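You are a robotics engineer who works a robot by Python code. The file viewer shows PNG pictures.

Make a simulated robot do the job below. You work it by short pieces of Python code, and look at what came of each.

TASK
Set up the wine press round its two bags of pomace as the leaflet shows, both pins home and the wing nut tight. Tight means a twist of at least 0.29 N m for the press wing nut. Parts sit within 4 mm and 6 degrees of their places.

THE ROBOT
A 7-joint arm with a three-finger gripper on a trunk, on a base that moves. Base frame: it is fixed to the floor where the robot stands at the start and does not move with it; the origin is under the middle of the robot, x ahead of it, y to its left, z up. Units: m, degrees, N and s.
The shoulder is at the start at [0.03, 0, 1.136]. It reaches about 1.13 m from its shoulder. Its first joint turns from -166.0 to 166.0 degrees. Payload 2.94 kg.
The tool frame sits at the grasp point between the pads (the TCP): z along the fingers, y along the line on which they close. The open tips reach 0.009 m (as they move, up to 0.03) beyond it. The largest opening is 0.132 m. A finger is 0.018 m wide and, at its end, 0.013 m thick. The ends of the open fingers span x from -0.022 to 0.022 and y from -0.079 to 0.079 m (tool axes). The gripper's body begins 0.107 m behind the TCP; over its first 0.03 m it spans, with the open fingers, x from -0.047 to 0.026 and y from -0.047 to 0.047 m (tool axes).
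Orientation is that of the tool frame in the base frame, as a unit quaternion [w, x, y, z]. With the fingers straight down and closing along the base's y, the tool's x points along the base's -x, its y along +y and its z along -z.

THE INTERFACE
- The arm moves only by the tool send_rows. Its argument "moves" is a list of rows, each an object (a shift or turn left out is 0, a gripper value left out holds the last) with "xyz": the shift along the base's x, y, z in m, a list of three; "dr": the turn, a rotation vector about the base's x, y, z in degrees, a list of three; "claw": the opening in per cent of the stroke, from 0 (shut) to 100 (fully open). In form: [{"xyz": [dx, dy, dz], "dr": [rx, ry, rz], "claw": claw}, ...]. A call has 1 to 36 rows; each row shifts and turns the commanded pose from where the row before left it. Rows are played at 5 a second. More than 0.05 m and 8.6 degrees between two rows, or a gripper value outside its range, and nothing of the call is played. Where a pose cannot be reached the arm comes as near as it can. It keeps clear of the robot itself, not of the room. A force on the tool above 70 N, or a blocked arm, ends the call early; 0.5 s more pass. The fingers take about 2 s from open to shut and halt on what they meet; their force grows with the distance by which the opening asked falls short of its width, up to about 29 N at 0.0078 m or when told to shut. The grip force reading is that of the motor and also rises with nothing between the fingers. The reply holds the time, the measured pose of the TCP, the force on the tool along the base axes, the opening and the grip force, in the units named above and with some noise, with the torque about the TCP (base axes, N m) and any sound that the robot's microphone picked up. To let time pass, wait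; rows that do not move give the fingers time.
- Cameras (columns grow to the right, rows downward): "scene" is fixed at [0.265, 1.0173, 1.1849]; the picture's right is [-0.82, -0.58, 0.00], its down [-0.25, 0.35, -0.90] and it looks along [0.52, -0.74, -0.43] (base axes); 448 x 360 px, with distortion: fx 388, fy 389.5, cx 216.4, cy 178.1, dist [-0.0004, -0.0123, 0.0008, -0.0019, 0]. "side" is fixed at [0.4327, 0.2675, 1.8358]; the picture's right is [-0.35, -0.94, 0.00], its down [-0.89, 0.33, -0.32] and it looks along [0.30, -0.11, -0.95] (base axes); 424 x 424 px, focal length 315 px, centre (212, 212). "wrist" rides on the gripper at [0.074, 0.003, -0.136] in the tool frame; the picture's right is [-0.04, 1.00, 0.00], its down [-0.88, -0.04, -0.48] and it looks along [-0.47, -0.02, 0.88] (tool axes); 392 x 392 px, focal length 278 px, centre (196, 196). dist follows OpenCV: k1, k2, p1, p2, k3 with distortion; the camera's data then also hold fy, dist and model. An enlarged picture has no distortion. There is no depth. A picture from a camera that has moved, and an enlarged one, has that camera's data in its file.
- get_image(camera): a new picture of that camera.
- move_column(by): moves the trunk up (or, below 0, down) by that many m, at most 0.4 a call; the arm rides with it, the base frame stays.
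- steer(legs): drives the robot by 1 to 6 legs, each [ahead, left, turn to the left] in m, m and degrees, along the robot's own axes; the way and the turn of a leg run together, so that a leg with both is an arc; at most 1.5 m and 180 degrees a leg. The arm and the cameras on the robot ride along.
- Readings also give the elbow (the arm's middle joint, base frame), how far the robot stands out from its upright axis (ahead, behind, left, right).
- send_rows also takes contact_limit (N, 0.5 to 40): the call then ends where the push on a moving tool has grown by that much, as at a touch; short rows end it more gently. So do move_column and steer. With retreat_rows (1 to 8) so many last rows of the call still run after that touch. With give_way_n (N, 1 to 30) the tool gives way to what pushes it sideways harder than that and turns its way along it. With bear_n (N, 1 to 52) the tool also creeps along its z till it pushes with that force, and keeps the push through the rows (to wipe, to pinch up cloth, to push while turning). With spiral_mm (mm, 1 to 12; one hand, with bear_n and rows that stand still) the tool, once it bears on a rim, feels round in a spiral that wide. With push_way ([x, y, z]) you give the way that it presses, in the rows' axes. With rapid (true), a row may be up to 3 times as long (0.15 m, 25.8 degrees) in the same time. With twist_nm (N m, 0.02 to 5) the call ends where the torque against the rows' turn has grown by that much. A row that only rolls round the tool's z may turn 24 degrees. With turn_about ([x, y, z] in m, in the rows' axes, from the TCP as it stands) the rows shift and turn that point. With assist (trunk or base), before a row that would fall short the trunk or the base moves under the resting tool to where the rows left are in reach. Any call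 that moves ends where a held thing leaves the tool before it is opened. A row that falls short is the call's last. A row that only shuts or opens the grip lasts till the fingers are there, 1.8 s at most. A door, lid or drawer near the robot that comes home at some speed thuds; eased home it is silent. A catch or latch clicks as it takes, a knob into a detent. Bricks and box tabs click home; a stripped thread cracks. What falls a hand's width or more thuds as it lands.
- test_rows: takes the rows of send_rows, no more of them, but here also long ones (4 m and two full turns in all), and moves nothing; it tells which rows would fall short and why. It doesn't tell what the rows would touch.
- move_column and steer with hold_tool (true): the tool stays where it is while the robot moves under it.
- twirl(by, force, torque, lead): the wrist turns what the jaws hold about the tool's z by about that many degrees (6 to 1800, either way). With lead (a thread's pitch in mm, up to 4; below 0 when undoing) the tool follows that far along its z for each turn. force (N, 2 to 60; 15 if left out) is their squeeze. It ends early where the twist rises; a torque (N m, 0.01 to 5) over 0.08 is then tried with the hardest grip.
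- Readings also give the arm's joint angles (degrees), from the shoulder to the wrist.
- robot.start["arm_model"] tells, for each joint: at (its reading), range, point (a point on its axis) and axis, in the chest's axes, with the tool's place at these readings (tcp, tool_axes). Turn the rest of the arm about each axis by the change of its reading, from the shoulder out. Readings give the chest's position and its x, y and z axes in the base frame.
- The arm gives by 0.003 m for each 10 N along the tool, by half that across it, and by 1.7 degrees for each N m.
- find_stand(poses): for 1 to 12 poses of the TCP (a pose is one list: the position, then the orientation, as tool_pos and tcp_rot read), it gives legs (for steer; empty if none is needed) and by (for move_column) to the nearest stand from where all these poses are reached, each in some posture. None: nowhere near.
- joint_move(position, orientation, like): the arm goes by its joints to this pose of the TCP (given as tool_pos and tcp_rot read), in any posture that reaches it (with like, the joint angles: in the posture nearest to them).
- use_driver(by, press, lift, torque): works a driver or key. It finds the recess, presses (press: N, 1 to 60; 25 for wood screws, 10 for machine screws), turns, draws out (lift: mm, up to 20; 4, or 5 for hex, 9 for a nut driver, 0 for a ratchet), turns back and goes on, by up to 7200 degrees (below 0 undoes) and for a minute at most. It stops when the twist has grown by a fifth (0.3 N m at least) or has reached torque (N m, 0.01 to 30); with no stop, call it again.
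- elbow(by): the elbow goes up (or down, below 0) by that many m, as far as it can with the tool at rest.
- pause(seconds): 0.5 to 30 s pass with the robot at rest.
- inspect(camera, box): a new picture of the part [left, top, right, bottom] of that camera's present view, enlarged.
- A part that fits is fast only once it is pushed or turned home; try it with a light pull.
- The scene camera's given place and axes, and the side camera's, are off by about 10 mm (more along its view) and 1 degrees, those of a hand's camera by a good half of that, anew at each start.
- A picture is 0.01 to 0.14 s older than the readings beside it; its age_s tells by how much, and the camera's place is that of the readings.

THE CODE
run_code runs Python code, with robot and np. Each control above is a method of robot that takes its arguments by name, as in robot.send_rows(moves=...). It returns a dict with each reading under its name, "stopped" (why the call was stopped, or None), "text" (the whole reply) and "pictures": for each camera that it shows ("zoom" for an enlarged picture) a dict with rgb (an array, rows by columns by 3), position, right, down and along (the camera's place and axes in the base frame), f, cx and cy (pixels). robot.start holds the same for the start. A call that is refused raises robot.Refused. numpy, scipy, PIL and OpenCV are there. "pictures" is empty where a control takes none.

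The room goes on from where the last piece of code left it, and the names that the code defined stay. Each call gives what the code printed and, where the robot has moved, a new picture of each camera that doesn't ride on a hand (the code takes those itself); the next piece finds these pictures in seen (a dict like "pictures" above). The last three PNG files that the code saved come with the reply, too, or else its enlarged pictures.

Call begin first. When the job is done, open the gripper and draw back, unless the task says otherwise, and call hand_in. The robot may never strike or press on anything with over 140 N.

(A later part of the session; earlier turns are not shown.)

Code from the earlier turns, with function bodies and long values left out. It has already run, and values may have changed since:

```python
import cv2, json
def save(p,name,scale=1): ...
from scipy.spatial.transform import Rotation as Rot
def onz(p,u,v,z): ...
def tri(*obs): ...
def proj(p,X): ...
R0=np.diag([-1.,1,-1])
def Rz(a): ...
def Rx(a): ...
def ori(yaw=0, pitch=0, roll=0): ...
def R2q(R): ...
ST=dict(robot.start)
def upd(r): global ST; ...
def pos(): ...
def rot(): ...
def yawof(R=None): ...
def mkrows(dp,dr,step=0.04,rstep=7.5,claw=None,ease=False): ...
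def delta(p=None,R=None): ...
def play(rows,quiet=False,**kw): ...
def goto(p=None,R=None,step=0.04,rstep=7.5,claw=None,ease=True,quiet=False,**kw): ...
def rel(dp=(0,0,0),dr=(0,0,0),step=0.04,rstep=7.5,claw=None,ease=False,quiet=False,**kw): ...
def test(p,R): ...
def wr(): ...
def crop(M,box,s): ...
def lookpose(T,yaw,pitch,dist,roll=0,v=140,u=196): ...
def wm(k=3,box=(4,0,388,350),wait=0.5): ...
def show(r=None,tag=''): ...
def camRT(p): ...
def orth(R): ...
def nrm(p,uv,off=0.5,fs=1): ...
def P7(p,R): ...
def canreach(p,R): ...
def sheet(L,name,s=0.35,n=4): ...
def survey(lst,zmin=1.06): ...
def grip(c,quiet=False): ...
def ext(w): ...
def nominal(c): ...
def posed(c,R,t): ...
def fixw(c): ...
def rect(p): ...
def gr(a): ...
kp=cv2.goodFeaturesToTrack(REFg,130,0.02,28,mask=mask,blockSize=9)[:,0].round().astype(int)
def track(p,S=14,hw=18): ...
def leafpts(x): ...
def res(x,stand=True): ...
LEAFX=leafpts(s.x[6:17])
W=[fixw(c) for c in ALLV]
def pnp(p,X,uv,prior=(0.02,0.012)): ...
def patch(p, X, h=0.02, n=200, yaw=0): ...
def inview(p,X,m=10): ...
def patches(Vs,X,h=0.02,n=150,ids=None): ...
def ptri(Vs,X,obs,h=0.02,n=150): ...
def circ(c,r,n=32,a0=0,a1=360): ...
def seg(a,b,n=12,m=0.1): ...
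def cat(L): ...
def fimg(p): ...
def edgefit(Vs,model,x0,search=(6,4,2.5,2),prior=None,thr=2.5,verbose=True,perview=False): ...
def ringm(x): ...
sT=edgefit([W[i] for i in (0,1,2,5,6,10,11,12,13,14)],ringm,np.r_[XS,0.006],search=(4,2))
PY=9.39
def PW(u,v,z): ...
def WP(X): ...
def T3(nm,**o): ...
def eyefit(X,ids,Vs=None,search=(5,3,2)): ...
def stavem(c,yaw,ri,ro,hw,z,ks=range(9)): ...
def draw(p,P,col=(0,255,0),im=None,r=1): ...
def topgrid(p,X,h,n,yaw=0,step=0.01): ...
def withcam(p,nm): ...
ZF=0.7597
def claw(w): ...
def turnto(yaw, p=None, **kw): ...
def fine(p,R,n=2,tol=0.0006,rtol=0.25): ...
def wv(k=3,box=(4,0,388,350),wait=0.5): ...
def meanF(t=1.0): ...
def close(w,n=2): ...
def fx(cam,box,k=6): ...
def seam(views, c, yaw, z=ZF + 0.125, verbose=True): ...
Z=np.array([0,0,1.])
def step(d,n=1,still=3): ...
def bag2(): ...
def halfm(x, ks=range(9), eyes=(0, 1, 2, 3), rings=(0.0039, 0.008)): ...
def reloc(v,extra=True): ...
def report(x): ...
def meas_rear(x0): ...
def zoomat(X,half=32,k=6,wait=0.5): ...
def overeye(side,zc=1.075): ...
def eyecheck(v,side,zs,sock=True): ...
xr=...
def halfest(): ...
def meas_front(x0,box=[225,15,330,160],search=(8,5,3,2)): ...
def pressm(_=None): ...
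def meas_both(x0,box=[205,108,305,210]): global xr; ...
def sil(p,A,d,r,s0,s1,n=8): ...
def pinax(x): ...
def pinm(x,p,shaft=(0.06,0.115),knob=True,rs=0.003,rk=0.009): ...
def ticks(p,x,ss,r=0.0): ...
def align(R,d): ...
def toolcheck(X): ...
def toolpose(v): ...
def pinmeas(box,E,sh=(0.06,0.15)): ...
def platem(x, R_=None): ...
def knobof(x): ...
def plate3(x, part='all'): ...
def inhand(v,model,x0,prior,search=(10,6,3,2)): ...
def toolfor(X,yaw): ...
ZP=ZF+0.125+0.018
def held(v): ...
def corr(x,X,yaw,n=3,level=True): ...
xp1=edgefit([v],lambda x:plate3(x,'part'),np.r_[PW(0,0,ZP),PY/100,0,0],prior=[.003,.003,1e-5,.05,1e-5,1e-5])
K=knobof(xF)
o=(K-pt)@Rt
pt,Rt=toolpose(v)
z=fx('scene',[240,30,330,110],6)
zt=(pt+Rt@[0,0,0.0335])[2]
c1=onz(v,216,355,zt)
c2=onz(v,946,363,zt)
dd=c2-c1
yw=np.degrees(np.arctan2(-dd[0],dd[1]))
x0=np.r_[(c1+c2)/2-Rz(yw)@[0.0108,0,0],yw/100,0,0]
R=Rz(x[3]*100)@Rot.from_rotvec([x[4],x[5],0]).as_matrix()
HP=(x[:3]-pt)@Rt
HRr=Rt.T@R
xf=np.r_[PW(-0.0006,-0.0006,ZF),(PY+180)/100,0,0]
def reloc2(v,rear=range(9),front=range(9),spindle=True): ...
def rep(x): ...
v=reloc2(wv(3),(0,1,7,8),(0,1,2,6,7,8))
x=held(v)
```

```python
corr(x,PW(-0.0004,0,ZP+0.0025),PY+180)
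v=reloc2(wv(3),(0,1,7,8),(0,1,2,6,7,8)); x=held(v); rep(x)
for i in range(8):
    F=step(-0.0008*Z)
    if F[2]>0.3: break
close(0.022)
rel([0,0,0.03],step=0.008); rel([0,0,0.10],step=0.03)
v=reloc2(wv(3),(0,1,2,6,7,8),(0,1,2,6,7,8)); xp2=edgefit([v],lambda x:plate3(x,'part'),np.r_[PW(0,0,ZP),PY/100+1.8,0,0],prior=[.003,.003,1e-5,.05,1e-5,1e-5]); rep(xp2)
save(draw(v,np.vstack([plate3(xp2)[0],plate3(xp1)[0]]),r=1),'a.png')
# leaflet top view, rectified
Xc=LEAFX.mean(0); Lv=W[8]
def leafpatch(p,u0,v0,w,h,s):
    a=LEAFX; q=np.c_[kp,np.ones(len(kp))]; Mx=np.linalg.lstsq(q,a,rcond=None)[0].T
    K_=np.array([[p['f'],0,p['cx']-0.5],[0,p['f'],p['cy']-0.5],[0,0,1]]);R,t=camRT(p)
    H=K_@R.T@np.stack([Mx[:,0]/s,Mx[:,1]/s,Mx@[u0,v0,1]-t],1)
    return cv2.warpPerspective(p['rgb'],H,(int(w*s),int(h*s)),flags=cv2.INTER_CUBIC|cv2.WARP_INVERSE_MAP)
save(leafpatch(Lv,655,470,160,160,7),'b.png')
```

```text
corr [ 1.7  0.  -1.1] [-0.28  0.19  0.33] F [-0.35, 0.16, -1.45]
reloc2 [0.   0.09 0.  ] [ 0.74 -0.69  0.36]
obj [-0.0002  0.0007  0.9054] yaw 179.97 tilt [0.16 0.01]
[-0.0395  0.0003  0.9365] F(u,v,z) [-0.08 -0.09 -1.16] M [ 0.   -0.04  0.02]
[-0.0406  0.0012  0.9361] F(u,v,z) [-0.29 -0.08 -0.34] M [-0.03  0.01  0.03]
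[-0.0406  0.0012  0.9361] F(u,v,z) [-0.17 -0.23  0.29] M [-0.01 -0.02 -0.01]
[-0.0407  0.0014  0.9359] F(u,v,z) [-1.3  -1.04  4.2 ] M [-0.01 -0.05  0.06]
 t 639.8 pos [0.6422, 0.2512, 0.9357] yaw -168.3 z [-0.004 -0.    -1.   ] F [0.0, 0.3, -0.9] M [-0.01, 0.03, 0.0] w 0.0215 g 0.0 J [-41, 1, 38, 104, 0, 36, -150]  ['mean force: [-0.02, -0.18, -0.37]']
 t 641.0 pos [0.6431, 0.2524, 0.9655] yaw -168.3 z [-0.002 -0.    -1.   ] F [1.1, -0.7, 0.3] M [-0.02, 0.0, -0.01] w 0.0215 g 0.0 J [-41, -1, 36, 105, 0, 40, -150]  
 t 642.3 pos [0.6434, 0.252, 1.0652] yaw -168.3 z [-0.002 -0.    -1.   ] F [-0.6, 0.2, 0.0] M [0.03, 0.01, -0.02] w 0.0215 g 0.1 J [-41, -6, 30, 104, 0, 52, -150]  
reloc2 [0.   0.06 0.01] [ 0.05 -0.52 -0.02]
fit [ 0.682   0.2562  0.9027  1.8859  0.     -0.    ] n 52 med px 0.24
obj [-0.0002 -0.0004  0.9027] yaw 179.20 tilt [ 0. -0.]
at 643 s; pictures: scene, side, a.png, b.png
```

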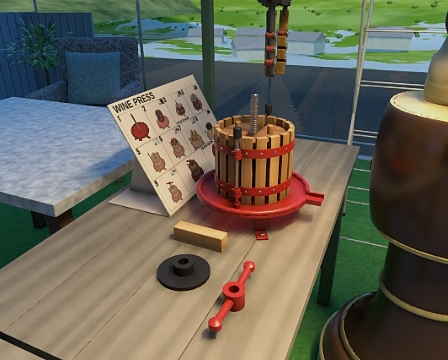

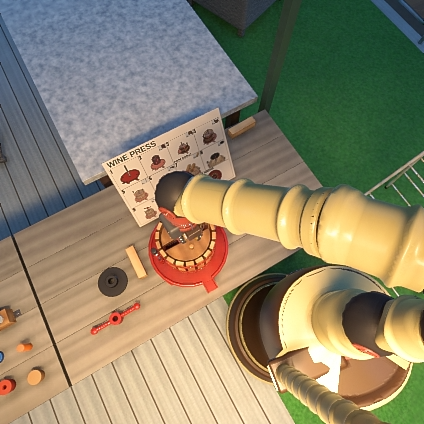

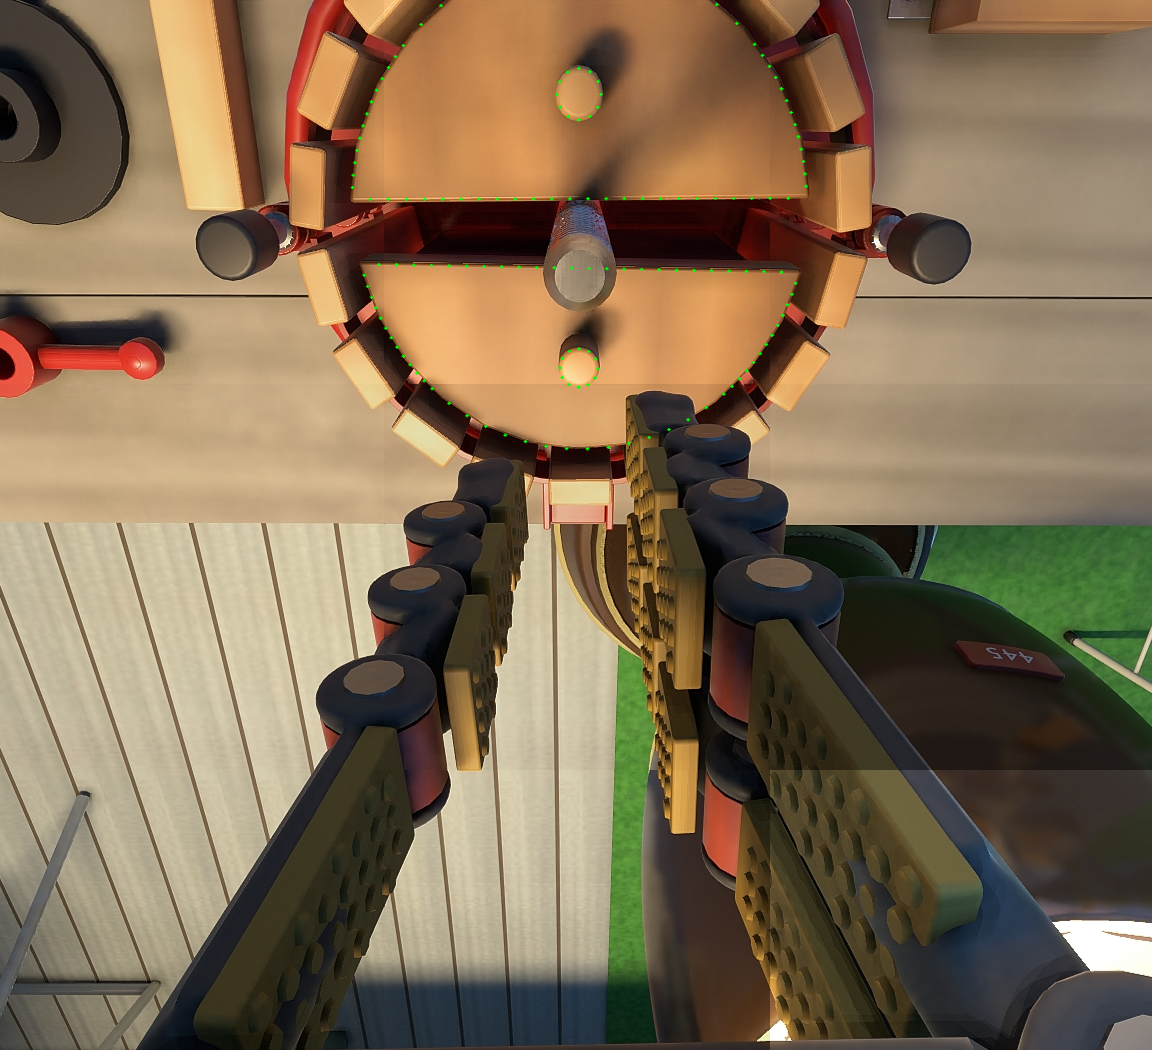

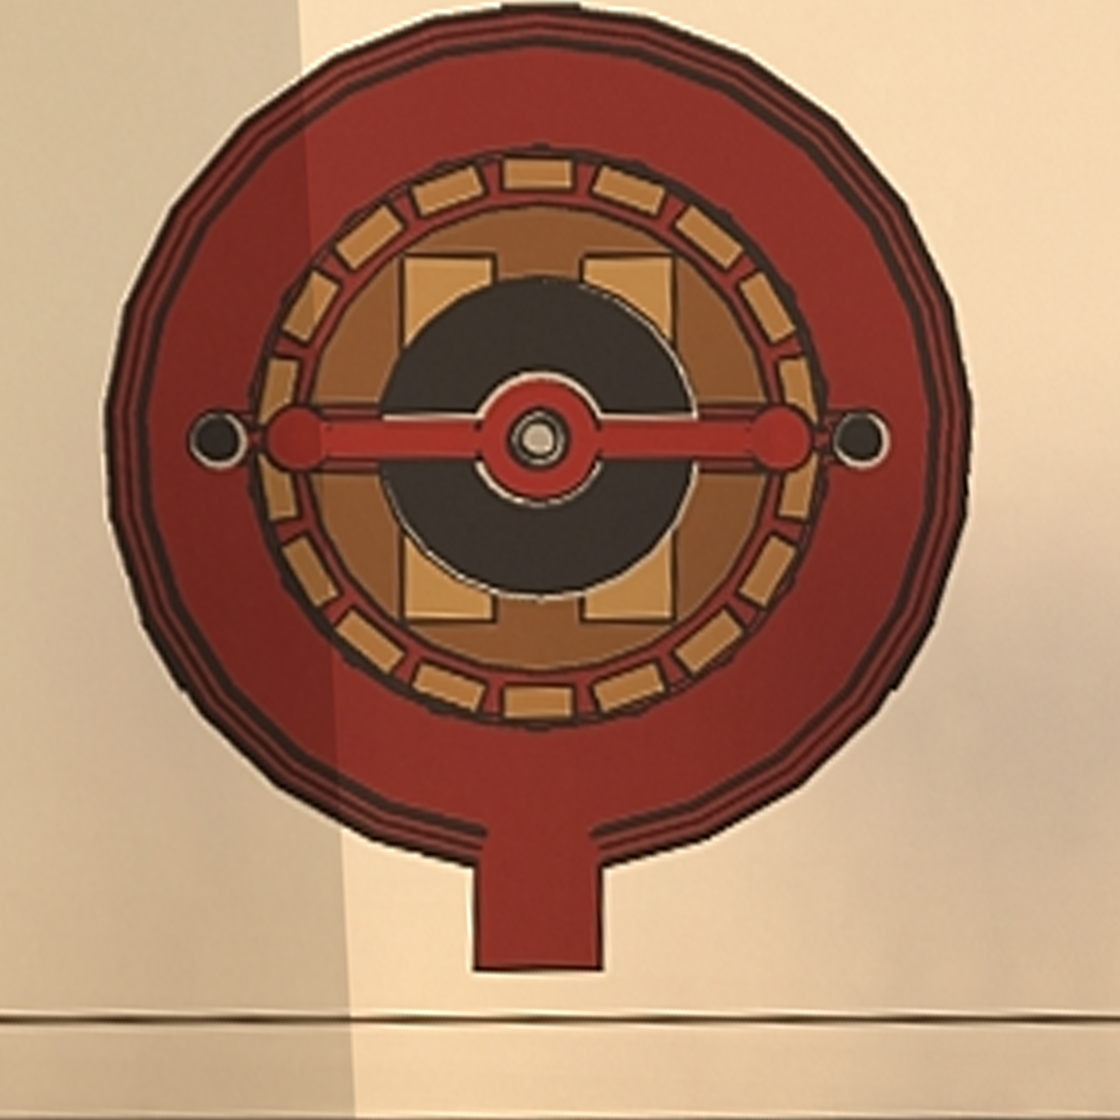

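```python
def blockm(x):
    # x,y,ztop,yaw/100,half length,half width
    R=Rz(x[3]*100);q=[x[:3]+R@[a*x[4],b*x[5],0] for a,b in ((-1,-1),(1,-1),(1,1),(-1,1))]
    return cat([seg(q[0],q[1],16,0.05),seg(q[1],q[2],6,0.15),seg(q[2],q[3],16,0.05),seg(q[3],q[0],6,0.15)])
q=[onz(W[17],*uv,0.7295) for uv in ((395,137),(446,146),(415,361),(364,352))]; c=np.mean(q,0); dd=(q[2]+q[3]-q[0]-q[1])/2
xB1=edgefit([W[i] for i in (9,11,12,13,14,15,17,1)],blockm,np.r_[c,np.degrees(np.arctan2(dd[1],dd[0]))/100,0.059,0.0145],search=(6,4,2)); print(WP(xB1[:3]))
q=[onz(W[21],*uv,0.7295) for uv in ((425,684),(618,639),(628,680),(438,724))]; c=np.mean(q,0); dd=(q[1]+q[2]-q[0]-q[3])/2
xB2=edgefit([W[i] for i in (18,19,21,22)],blockm,np.r_[c,np.degrees(np.arctan2(dd[1],dd[0]))/100,0.059,0.0145],search=(6,4,2)); print(WP(xB2[:3]))
c,e=tri((W[17],594,250),(W[15],1326/0.4-0*1,0)) if False else (onz(W[17],594,250,0.729),0)
def discm(x): return cat([circ(x[:3],x[3]),circ(x[:3],x[4]),circ(np.r_[x[:2],x[5]],x[6],48)])
xD=edgefit([W[i] for i in (9,13,14,15,16,17)],discm,np.r_[c,0.0105,0.02,0.708,0.05],search=(8,5,3,2))
c=onz(W[17],696,29,0.736)
xNt=edgefit([W[i] for i in (7,13,14,17)],ringm,np.r_[c,0.009,0.019],search=(8,5,3,2))
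ims=[]
for m_,xq,ids in ((blockm,xB1,(15,17)),(blockm,xB2,(21,)),(discm,xD,(14,17)),(ringm,xNt,(13,14,17))):
    for i in ids:
        u,v=proj(W[i],xq[:3]); im=np.pad(draw(W[i],m_(xq)[0],r=0.7),((200,200),(200,200),(0,0)))
        ims.append({'rgb':crop(im,[int(u)+50,int(v)+50,int(u)+350,int(v)+350],1.5)})
sheet(ims,'a.png',1,4)
z=fx('scene',[200,250,270,345],6); save(z,'b.png',2)
```

```text
fit [0.7025 0.4483 0.7331 0.08   0.0584 0.0146] n 326 med px 0.25
[0.0514 0.1857 0.7331]
fit [ 1.0909 -0.1174  0.733   1.0244  0.0587  0.0149] n 156 med px 0.23
[ 0.3423 -0.4358  0.733 ]
fit [0.669  0.5487 0.7268 0.0104 0.0203 0.7076 0.0516] n 638 med px 0.26
fit [0.5434 0.566  0.7311 0.0096 0.0197] n 247 med px 0.25
at 643 s; pictures: a.png, b.png
```

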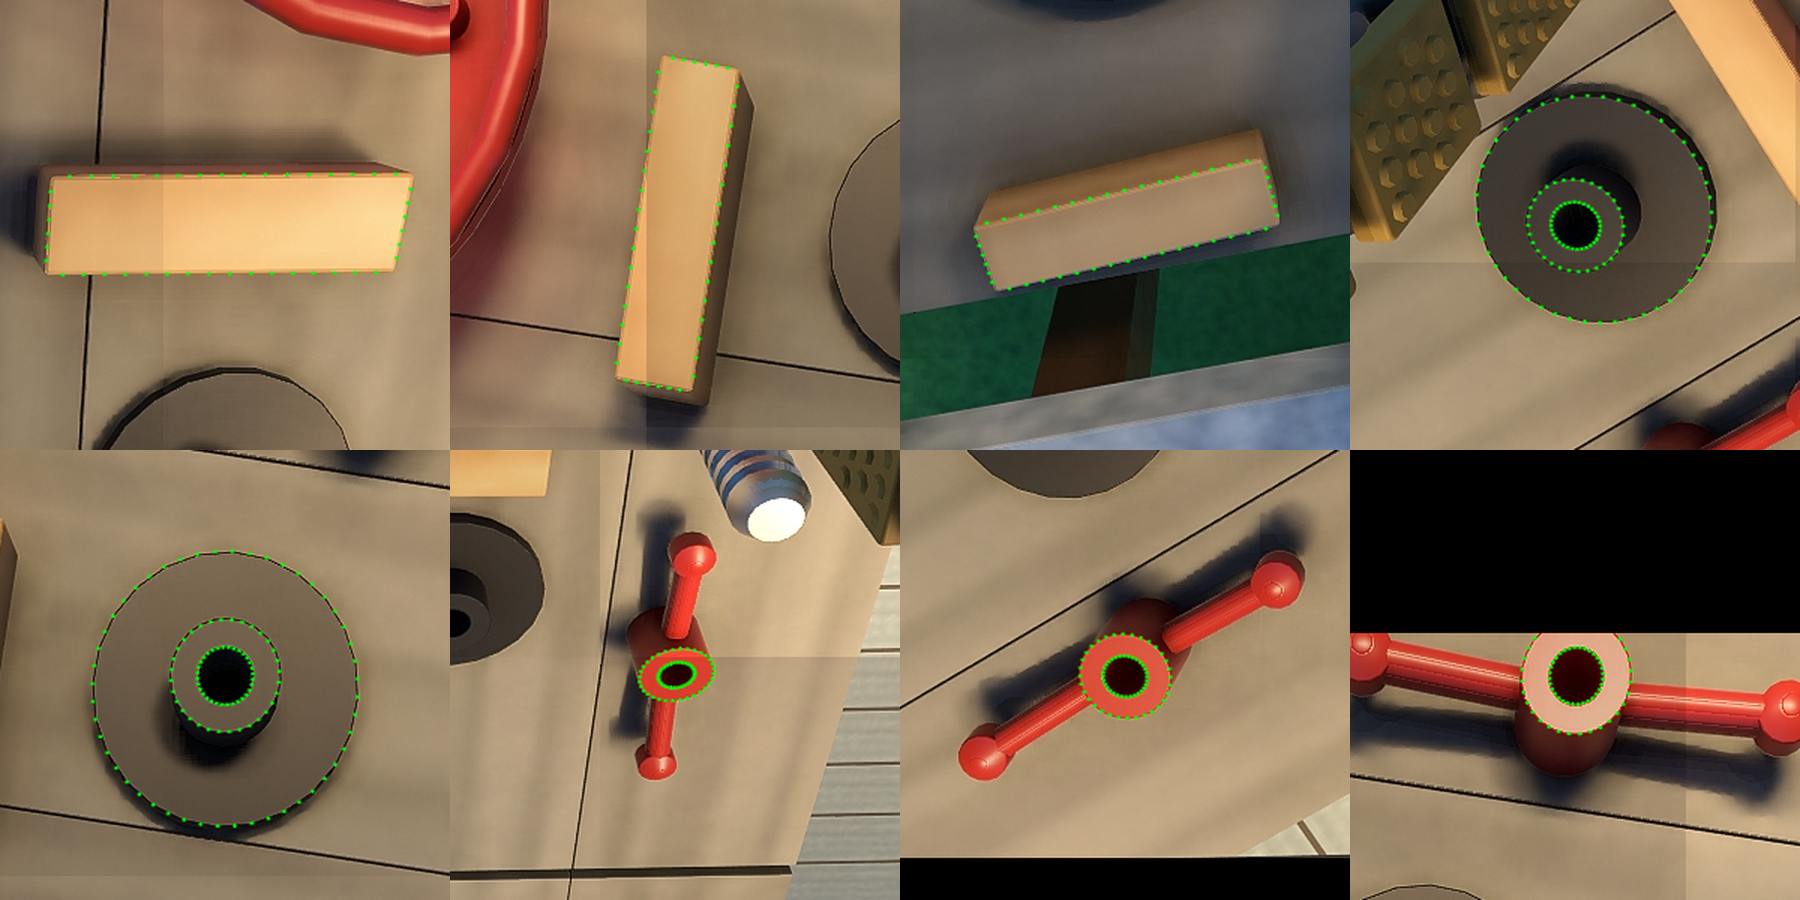

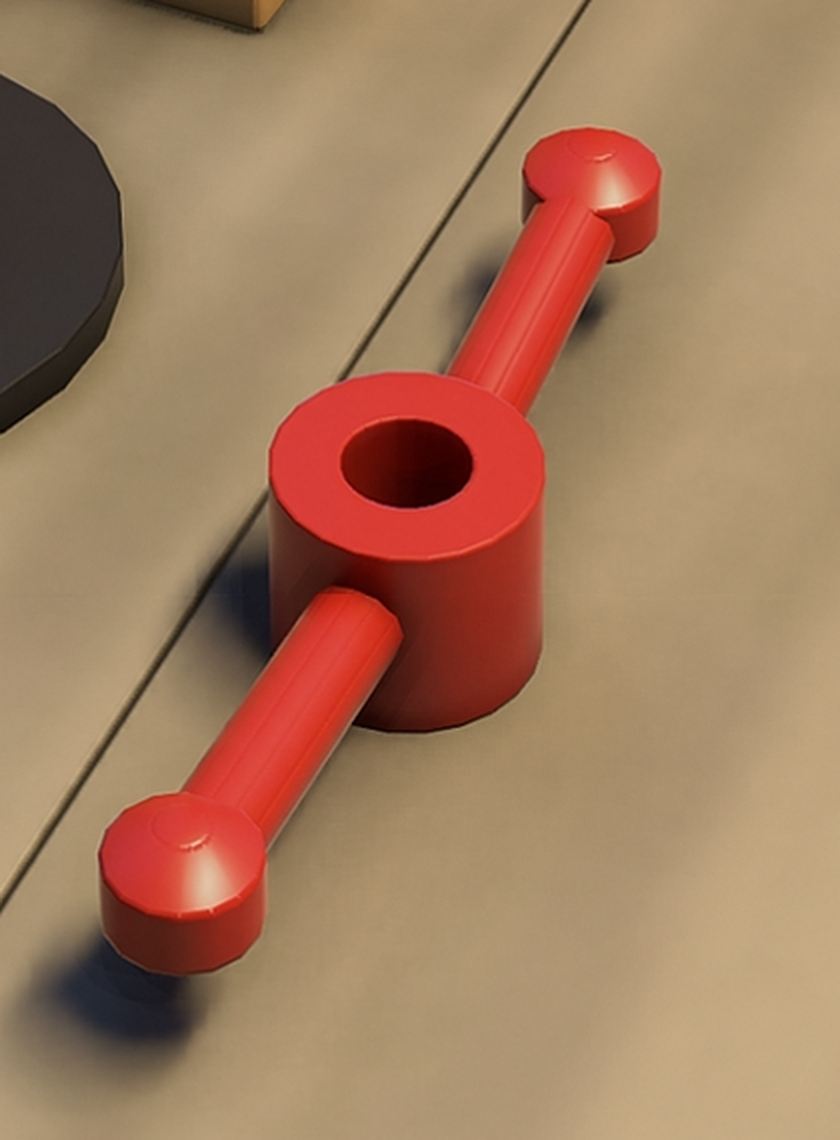

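```python
def block3(x): 
    R=Rz(x[3]*100)@Rot.from_rotvec([x[4],x[5],0]).as_matrix(); P,T_=blockm(np.array([0,0,0,0,0.0586,0.0147])); return P@R.T+x[:3],T_@R.T
yb=xB2[3]*100; Rk=ori(yb); K=xB2[:3]+Rz(yb)@[0.026,0,0]
turnto(yb,[0.85,-0.08,1.07])
goto([K[0]-0.05,K[1],0.93],Rk,claw=claw(0.05),quiet=True)
canreach([K[0],K[1],0.75],Rk)
goto([K[0],K[1],0.79],Rk,step=0.025)
v,pt,Rt=toolcheck(K); x=edgefit([v],block3,np.r_[xB2[:4],0,0],prior=[.003,.003,1e-5,.05,1e-5,1e-5]); save(draw(v,block3(x)[0],r=1),'a.png'); print(x-np.r_[xB2[:4],0,0])
```

```text
t 646.2 pos [0.8508, -0.0805, 1.0702] yaw 102.7 z [-0.005  0.004 -1.   ] F [-0.1, -0.1, -0.3] M [0.03, -0.03, 0.0] w 0.0215 g 0.1 J [3, 6, 27, 90, 0, 57, -106]  
 t 651.5 pos [1.0841, -0.0935, 0.7898] yaw 102.0 z [-0.004  0.001 -1.   ] F [-0.3, -0.2, 0.4] M [0.02, 0.01, 0.04] w 0.0494 g 0.1 J [3, 58, 19, 47, 0, 54, -105]  
in tool frame mm [-1.2 -1.8 56. ]
fit [ 1.0909 -0.1184  0.733   1.0273  0.     -0.    ] n 47 med px 0.28
[-0.0001 -0.001   0.      0.0029  0.     -0.    ]
at 652 s; pictures: scene, side, a.png
```

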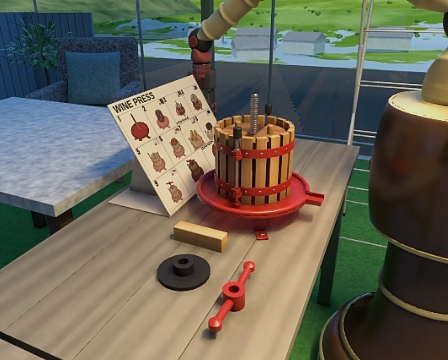

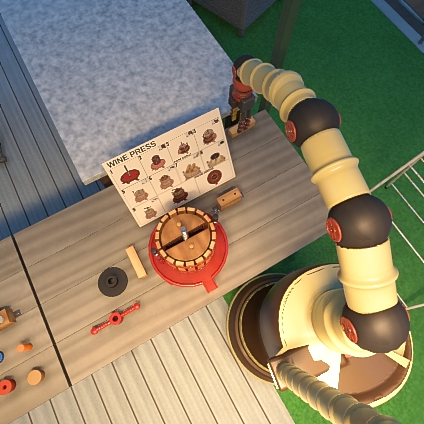

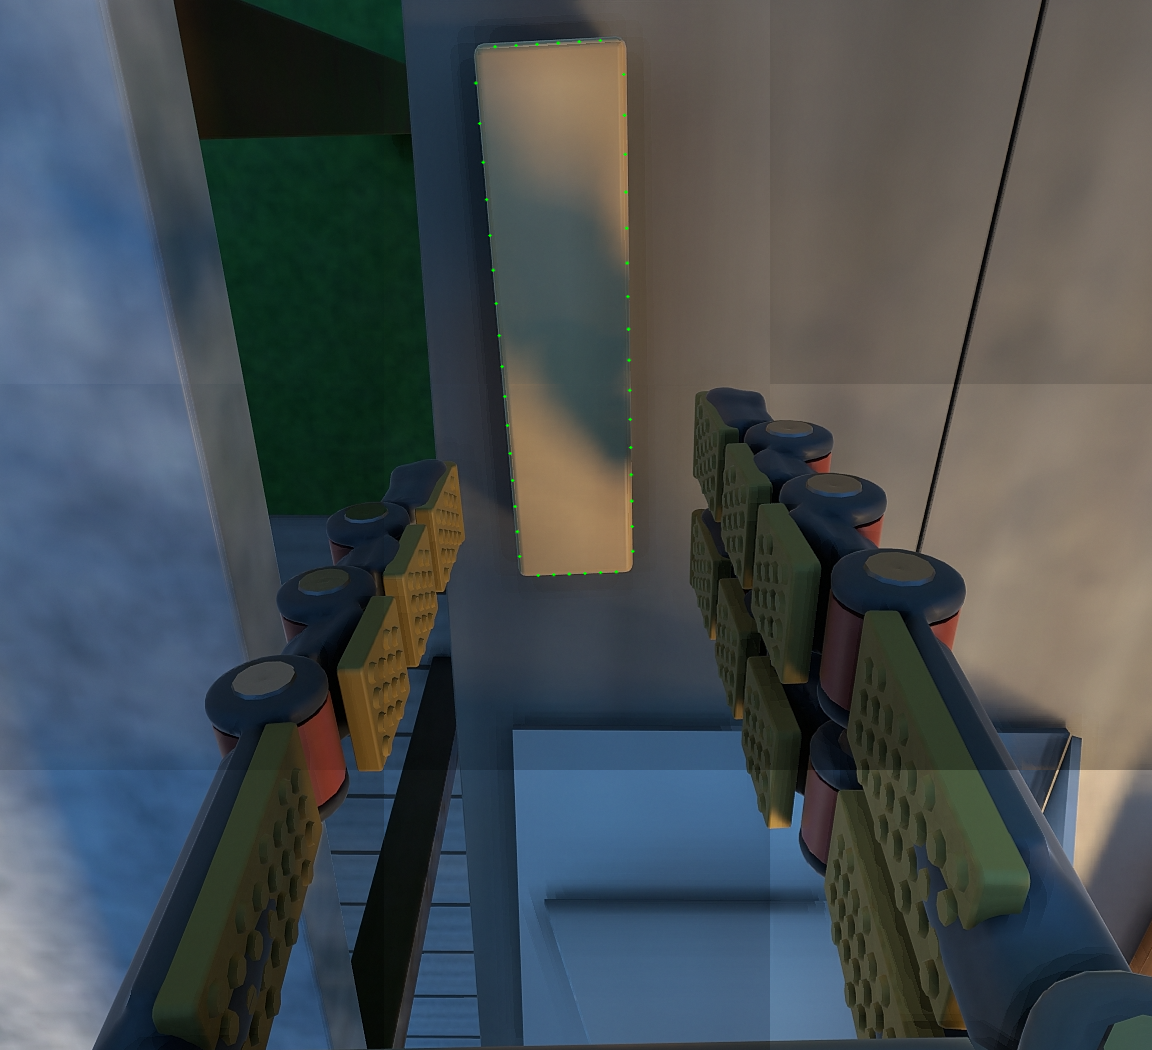

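```python
K=x[:3]+Rz(x[3]*100)@[0.026,0,0]; o=(K-pt)@Rt
rel(Rt@(o-[0,0,0.0198]),dr=[0,0,x[3]*100-yawof(Rt)],step=0.01,ease=True)
close(0.034,1); close(0.0); print(meanF(0.5),ST['moment'])
rel([0,0,0.03],step=0.008); print(meanF(1),ST['moment'])
v=wv(3); pt,Rt=toolpose(v)
x0=np.r_[pt+Rt@[0.026,0.0,0.0198],yawof(Rt)/100,0,0]
x,HP,HRr=inhand(v,block3,x0,[0.002,0.002,0.001,0.02,0.003,0.01],search=(8,5,3,2)); print(HP,Rot.from_matrix(R0@HRr).as_rotvec(degrees=True))
save(draw(v,block3(x)[0],r=1),'a.png')
```

```text
t 653.8 pos [1.085, -0.0927, 0.7528] yaw 102.7 z [ 0.002  0.003 -1.   ] F [-0.1, 1.0, -0.2] M [-0.03, 0.04, -0.01] w 0.0494 g 0.0 J [3, 62, 20, 46, 0, 53, -106]  
 t 654.9 pos [1.0854, -0.0913, 0.752] yaw 103.1 z [-0.002  0.004 -1.   ] F [-0.1, 0.8, 1.0] M [0.03, 0.03, -0.03] w 0.0336 g 0.1 J [3, 62, 19, 46, 0, 53, -106]  ['mean force: [0.37, 0.02, -0.04]']
 t 656.5 pos [1.0848, -0.0913, 0.7535] yaw 103.1 z [-0.002  0.004 -1.   ] F [-0.8, -0.9, 0.6] M [-0.04, -0.01, 0.01] w 0.0299 g 28.6 J [3, 62, 19, 46, 0, 53, -106]  ['mean force: [-0.08, -0.01, 0.11]']
[ 0.04 -0.53  0.16] [-0.01, -0.02, 0.0]
 t 658.3 pos [1.0853, -0.0916, 0.7826] yaw 103.1 z [-0.002  0.004 -1.   ] F [-0.4, 0.3, -1.1] M [0.03, -0.03, 0.02] w 0.0299 g 29.1 J [3, 59, 19, 47, 0, 54, -106]  
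[ 0.01 -0.12 -0.99] [0.04, 0.02, -0.02]
fit [ 1.0911 -0.1164  0.7651  1.0291 -0.      0.0298] n 49 med px 0.26
[0.0258 0.0001 0.0181] [-0.0336  1.9629 -0.1792]
at 660 s; pictures: scene, side, a.png
```

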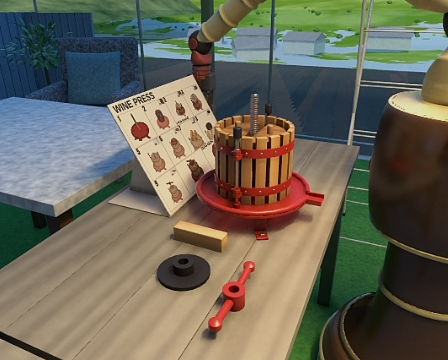

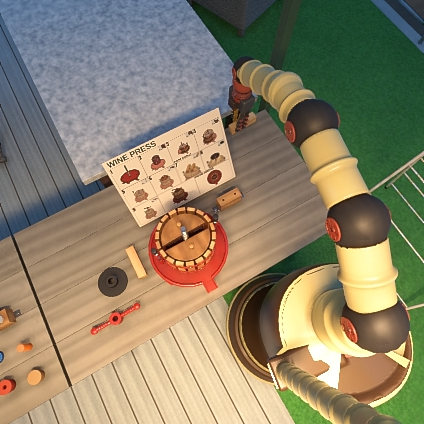

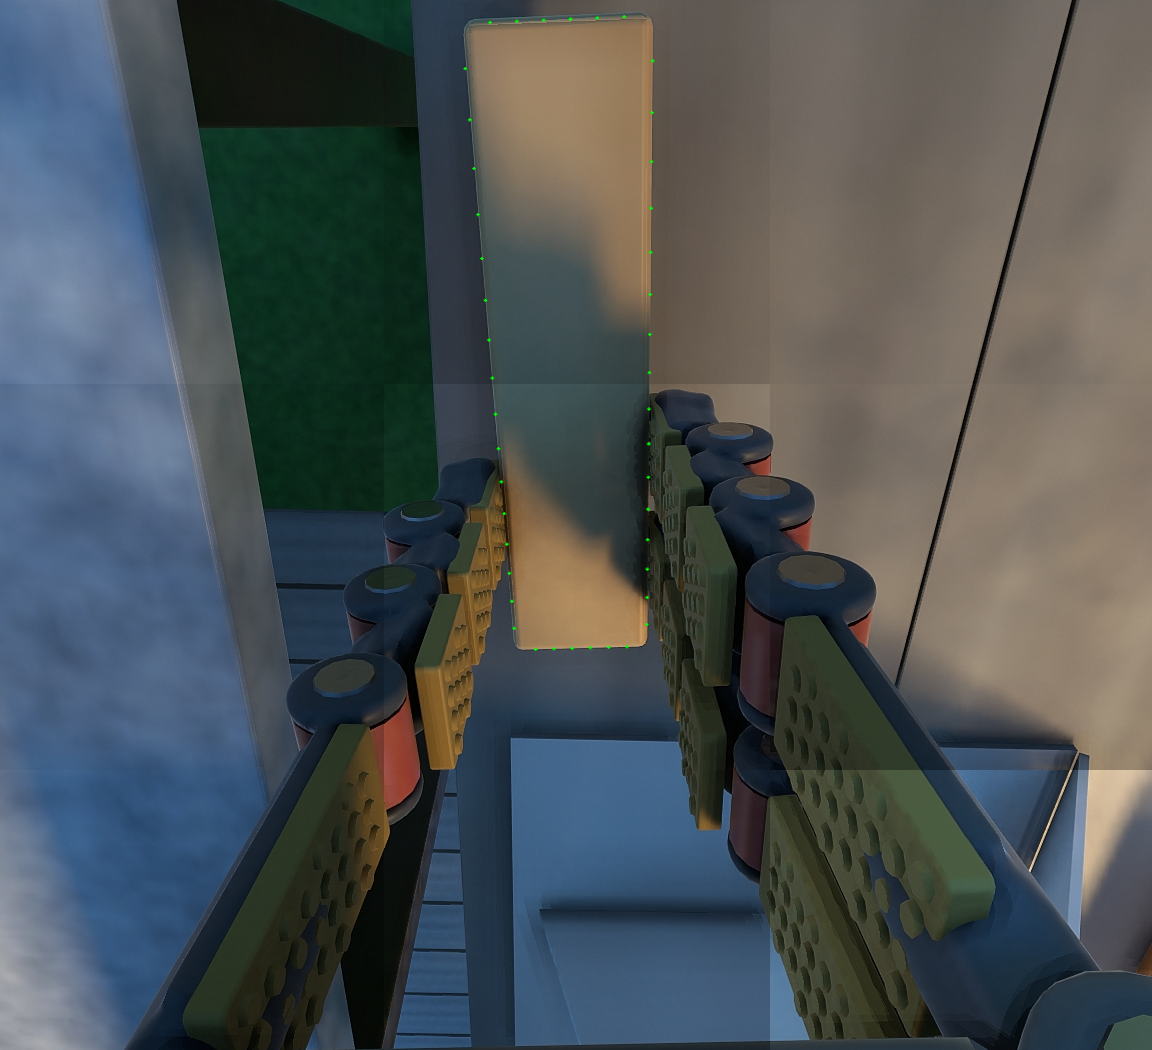

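```python
ZB=ZP+0.0333
goto([1.04,-0.12,0.93],step=0.03,quiet=True)
goto([0.88,-0.10,1.07],step=0.035,quiet=True)
turnto(150,PW(-0.02,-0.2,1.07))
turnto(PY+180,PW(-0.026,-0.04,1.06))
goto(PW(-0.026,-0.036,1.02),ori(PY+180),step=0.015)
v=reloc2(wv(3),(0,1,2,3,6,7,8),(0,1,7,8)); pt,Rt=toolpose(v); z=fx('scene',[230,50,320,125],6)
def boxsil(x,p,L=0.059,Wd=0.015,H=0.034):
    # the top's edges and the bottom's and upright edges that the camera sees
    R=Rz(x[3]*100)@Rot.from_rotvec([x[4],x[5],0]).as_matrix(); c=(p['position']-x[:3])@R; sx,sy=np.sign(c[:2])
    r=0.0004;L-=r;Wd-=r;t=-r+0.0007;b=-H+r+0.0007
    E_=[seg([-L,-sy*Wd,t],[L,-sy*Wd,t],14),seg([-sx*L,-Wd,t],[-sx*L,Wd,t],5,0.2),seg([-L,sy*Wd,b],[L,sy*Wd,b],14),seg([sx*L,-Wd,b],[sx*L,Wd,b],5,0.2),seg([sx*L,-sy*Wd,t],[sx*L,-sy*Wd,b],6,0.15),seg([-sx*L,sy*Wd,t],[-sx*L,sy*Wd,b],6,0.15)]
    P,T_=cat(E_); return P@R.T+x[:3],T_@R.T
def blockhand(v,z):
    global HP,HRr
    pt,Rt=toolpose(v); x0=np.r_[pt+Rt@[0.026,0.0,0.0198],yawof(Rt)/100,0,0]
    x=edgefit([v,z],lambda x,k:block3(x) if k==0 else boxsil(x,z),x0,search=(8,5,3,2),prior=[0.002,0.002,0.001,0.02,0.003,0.005],perview=True)
    R=Rz(x[3]*100)@Rot.from_rotvec([x[4],x[5],0]).as_matrix(); HP=(x[:3]-pt)@Rt; HRr=Rt.T@R; print(HP,Rot.from_matrix(R0@HRr).as_rotvec(degrees=True)); rep(x)
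    save(draw(v,block3(x)[0],r=1),'a.png'); save(draw(z,boxsil(x,z)[0],r=0.6),'b.png',2); return x
x=blockhand(v,z)
```

```text
t 666.8 pos [0.6964, 0.0565, 1.0704] yaw 149.7 z [-0.005  0.005 -1.   ] F [-1.3, 1.1, -1.0] M [-0.02, 0.03, 0.01] w 0.0299 g 28.9 J [-15, -13, 30, 111, 0, 52, -135]  
 t 668.8 pos [0.6609, 0.212, 1.0601] yaw -170.8 z [ 0.002  0.    -1.   ] F [0.1, 0.4, -0.9] M [0.0, 0.03, 0.0] w 0.0299 g 29.2 J [-36, -8, 30, 106, 0, 51, -153]  
 t 670.4 pos [0.6625, 0.2167, 1.0194] yaw -170.4 z [ 0.    -0.002 -1.   ] F [-0.5, -0.4, -0.7] M [0.01, 0.01, -0.01] w 0.0299 g 29.1 J [-37, -5, 33, 106, 0, 46, -153]  
reloc2 [0.15 0.13 0.03] [ 0.84 -0.3   0.4 ]
fit [ 0.6895  0.2216  1.0017 -1.7063  0.0002  0.0024] n 96 med px 0.47
[0.0266 0.0001 0.0185] [ 0.0607  0.1876 -0.3082]
obj [ 0.0016 -0.0358  1.0017] yaw 179.98 tilt [0.01 0.14]
at 671 s; pictures: scene, side, a.png, b.png
```

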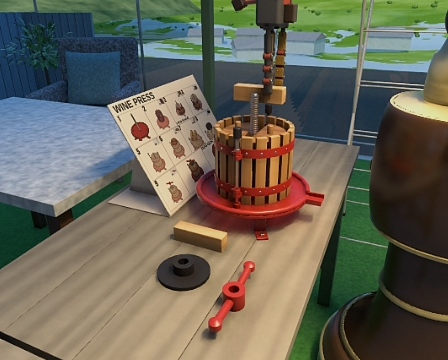

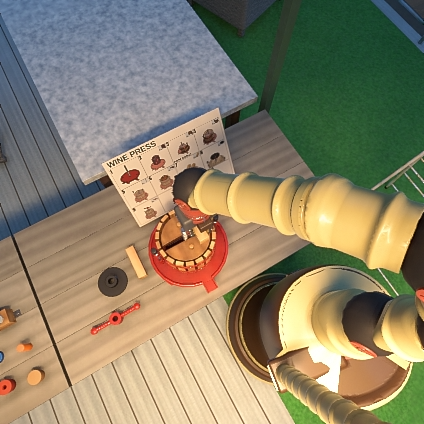

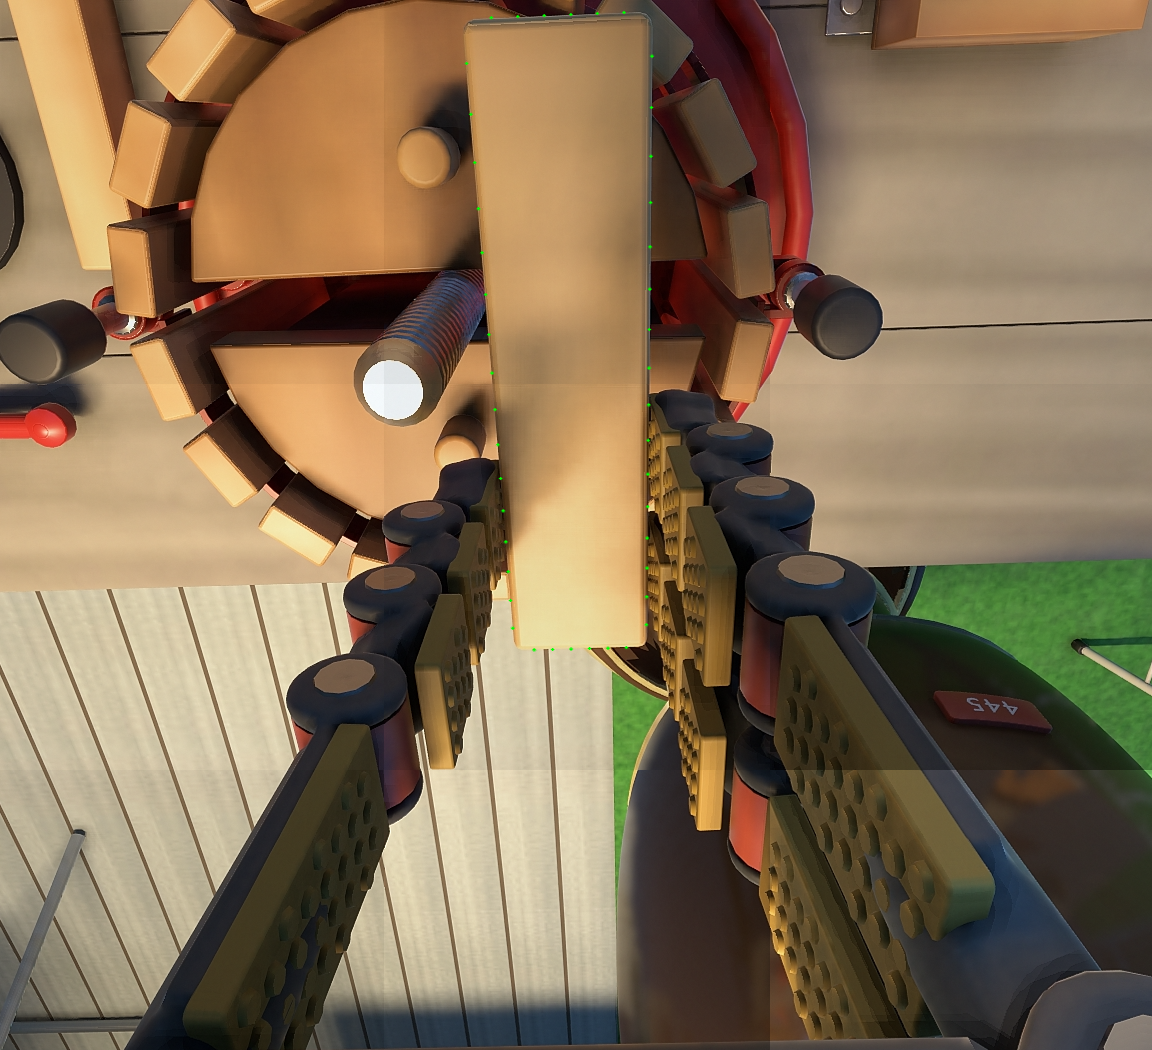

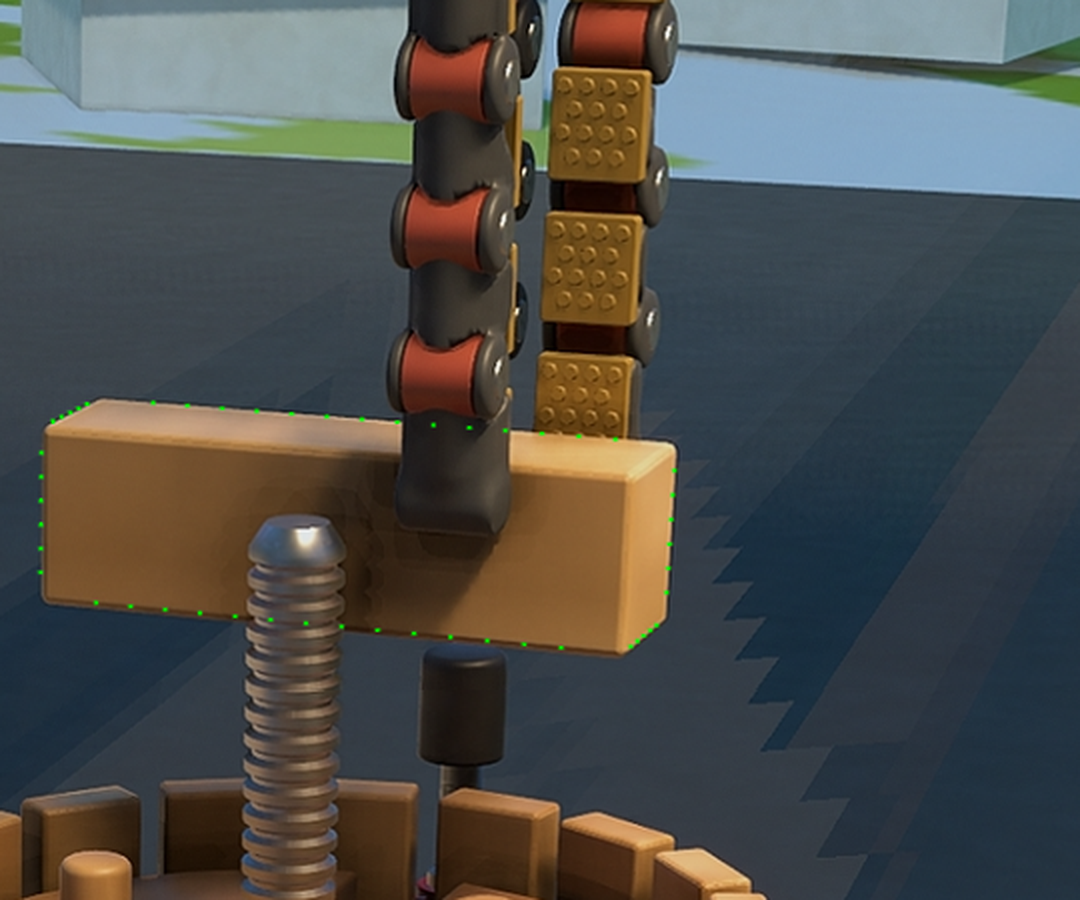

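```python
corr(x,PW(0,-0.0295,0.995),PY+180,n=4)
r=rel([0,0,ZB+0.004-0.995],step=0.006,contact_limit=2.5)
v=reloc2(wv(3),(0,1,2,6,7,8),(0,1,7,8)); x=held(v); rep(x)
corr(x,PW(0,-0.029,ZB+0.0025),PY+180,level=False)
v=reloc2(wv(3),(0,1,2,6,7,8),(0,1,7,8)); x=held(v); rep(x)
for i in range(8):
    F=step(-0.0008*Z)
    if F[2]>0.3: break
save(fx('scene',[230,80,320,150],6),'b.png',2)
close(0.037)
rel([0,0,0.025],step=0.007); rel([0,0,0.08],step=0.025)
v=reloc2(wv(3),(0,1,2,6,7,8),(0,1,7,8)); xb2=edgefit([v],block3,np.r_[PW(0,-0.029,ZB),PY/100,0,0],prior=[.003,.003,1e-5,.05,1e-5,1e-5]); rep(xb2)
save(draw(v,block3(xb2)[0],r=1),'a.png')
```

```text
corr [-1.6  6.3 -6.6] [-0.01  0.14  0.02] F [-0.11, 0.05, -0.97]
 t 675.0 pos [0.6605, 0.2232, 0.9587] yaw -170.4 z [-0.002 -0.002 -1.   ] F [-0.3, 0.0, -0.6] M [-0.02, 0.04, -0.03] w 0.0299 g 28.3 J [-37, -1, 37, 106, 0, 38, -152]  
reloc2 [0.19 0.   0.01] [ 0.01 -0.68 -0.21]
obj [-0.0006 -0.0303  0.9402] yaw 179.95 tilt [-0.04  0.19]
corr [ 0.6  1.3 -1.7] [0.   0.   0.05] F [0.21, -0.01, 1.07]
reloc2 [0.09 0.02 0.1 ] [-0.45 -0.55  1.1 ]
obj [ 0.0003 -0.0283  0.939 ] yaw 179.97 tilt [-0.05  0.11]
[-0.0257 -0.0275  0.9555] F(u,v,z) [-0.2  -0.81  4.3 ] M [0.01 0.06 0.02]
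 t 680.0 pos [0.6617, 0.2256, 0.9553] yaw -170.4 z [-0.002 -0.004 -1.   ] F [1.0, 0.3, -0.6] M [-0.04, -0.03, 0.0] w 0.0372 g 0.0 J [-38, -1, 37, 105, 0, 39, -152]  ['mean force: [-0.07, -0.25, 0.1]']
 t 681.3 pos [0.661, 0.2251, 0.9817] yaw -170.4 z [-0.002 -0.002 -1.   ] F [0.0, 0.1, 1.3] M [-0.01, 0.05, 0.0] w 0.0372 g 0.0 J [-38, -2, 35, 106, 0, 42, -152]  
 t 683.2 pos [0.6598, 0.223, 1.0592] yaw -170.4 z [-0.004 -0.004 -1.   ] F [0.0, -0.4, 0.1] M [-0.02, 0.01, 0.01] w 0.0372 g 0.1 J [-37, -7, 30, 105, 0, 52, -152]  
reloc2 [0.1  0.03 0.02] [ 0.39 -0.67  0.64]
fit [ 0.6868  0.229   0.936   0.0976  0.     -0.    ] n 44 med px 0.35
obj [ 0.0001 -0.0281  0.936 ] yaw 0.37 tilt [ 0. -0.]
at 684 s; pictures: scene, side, b.png, a.png
```

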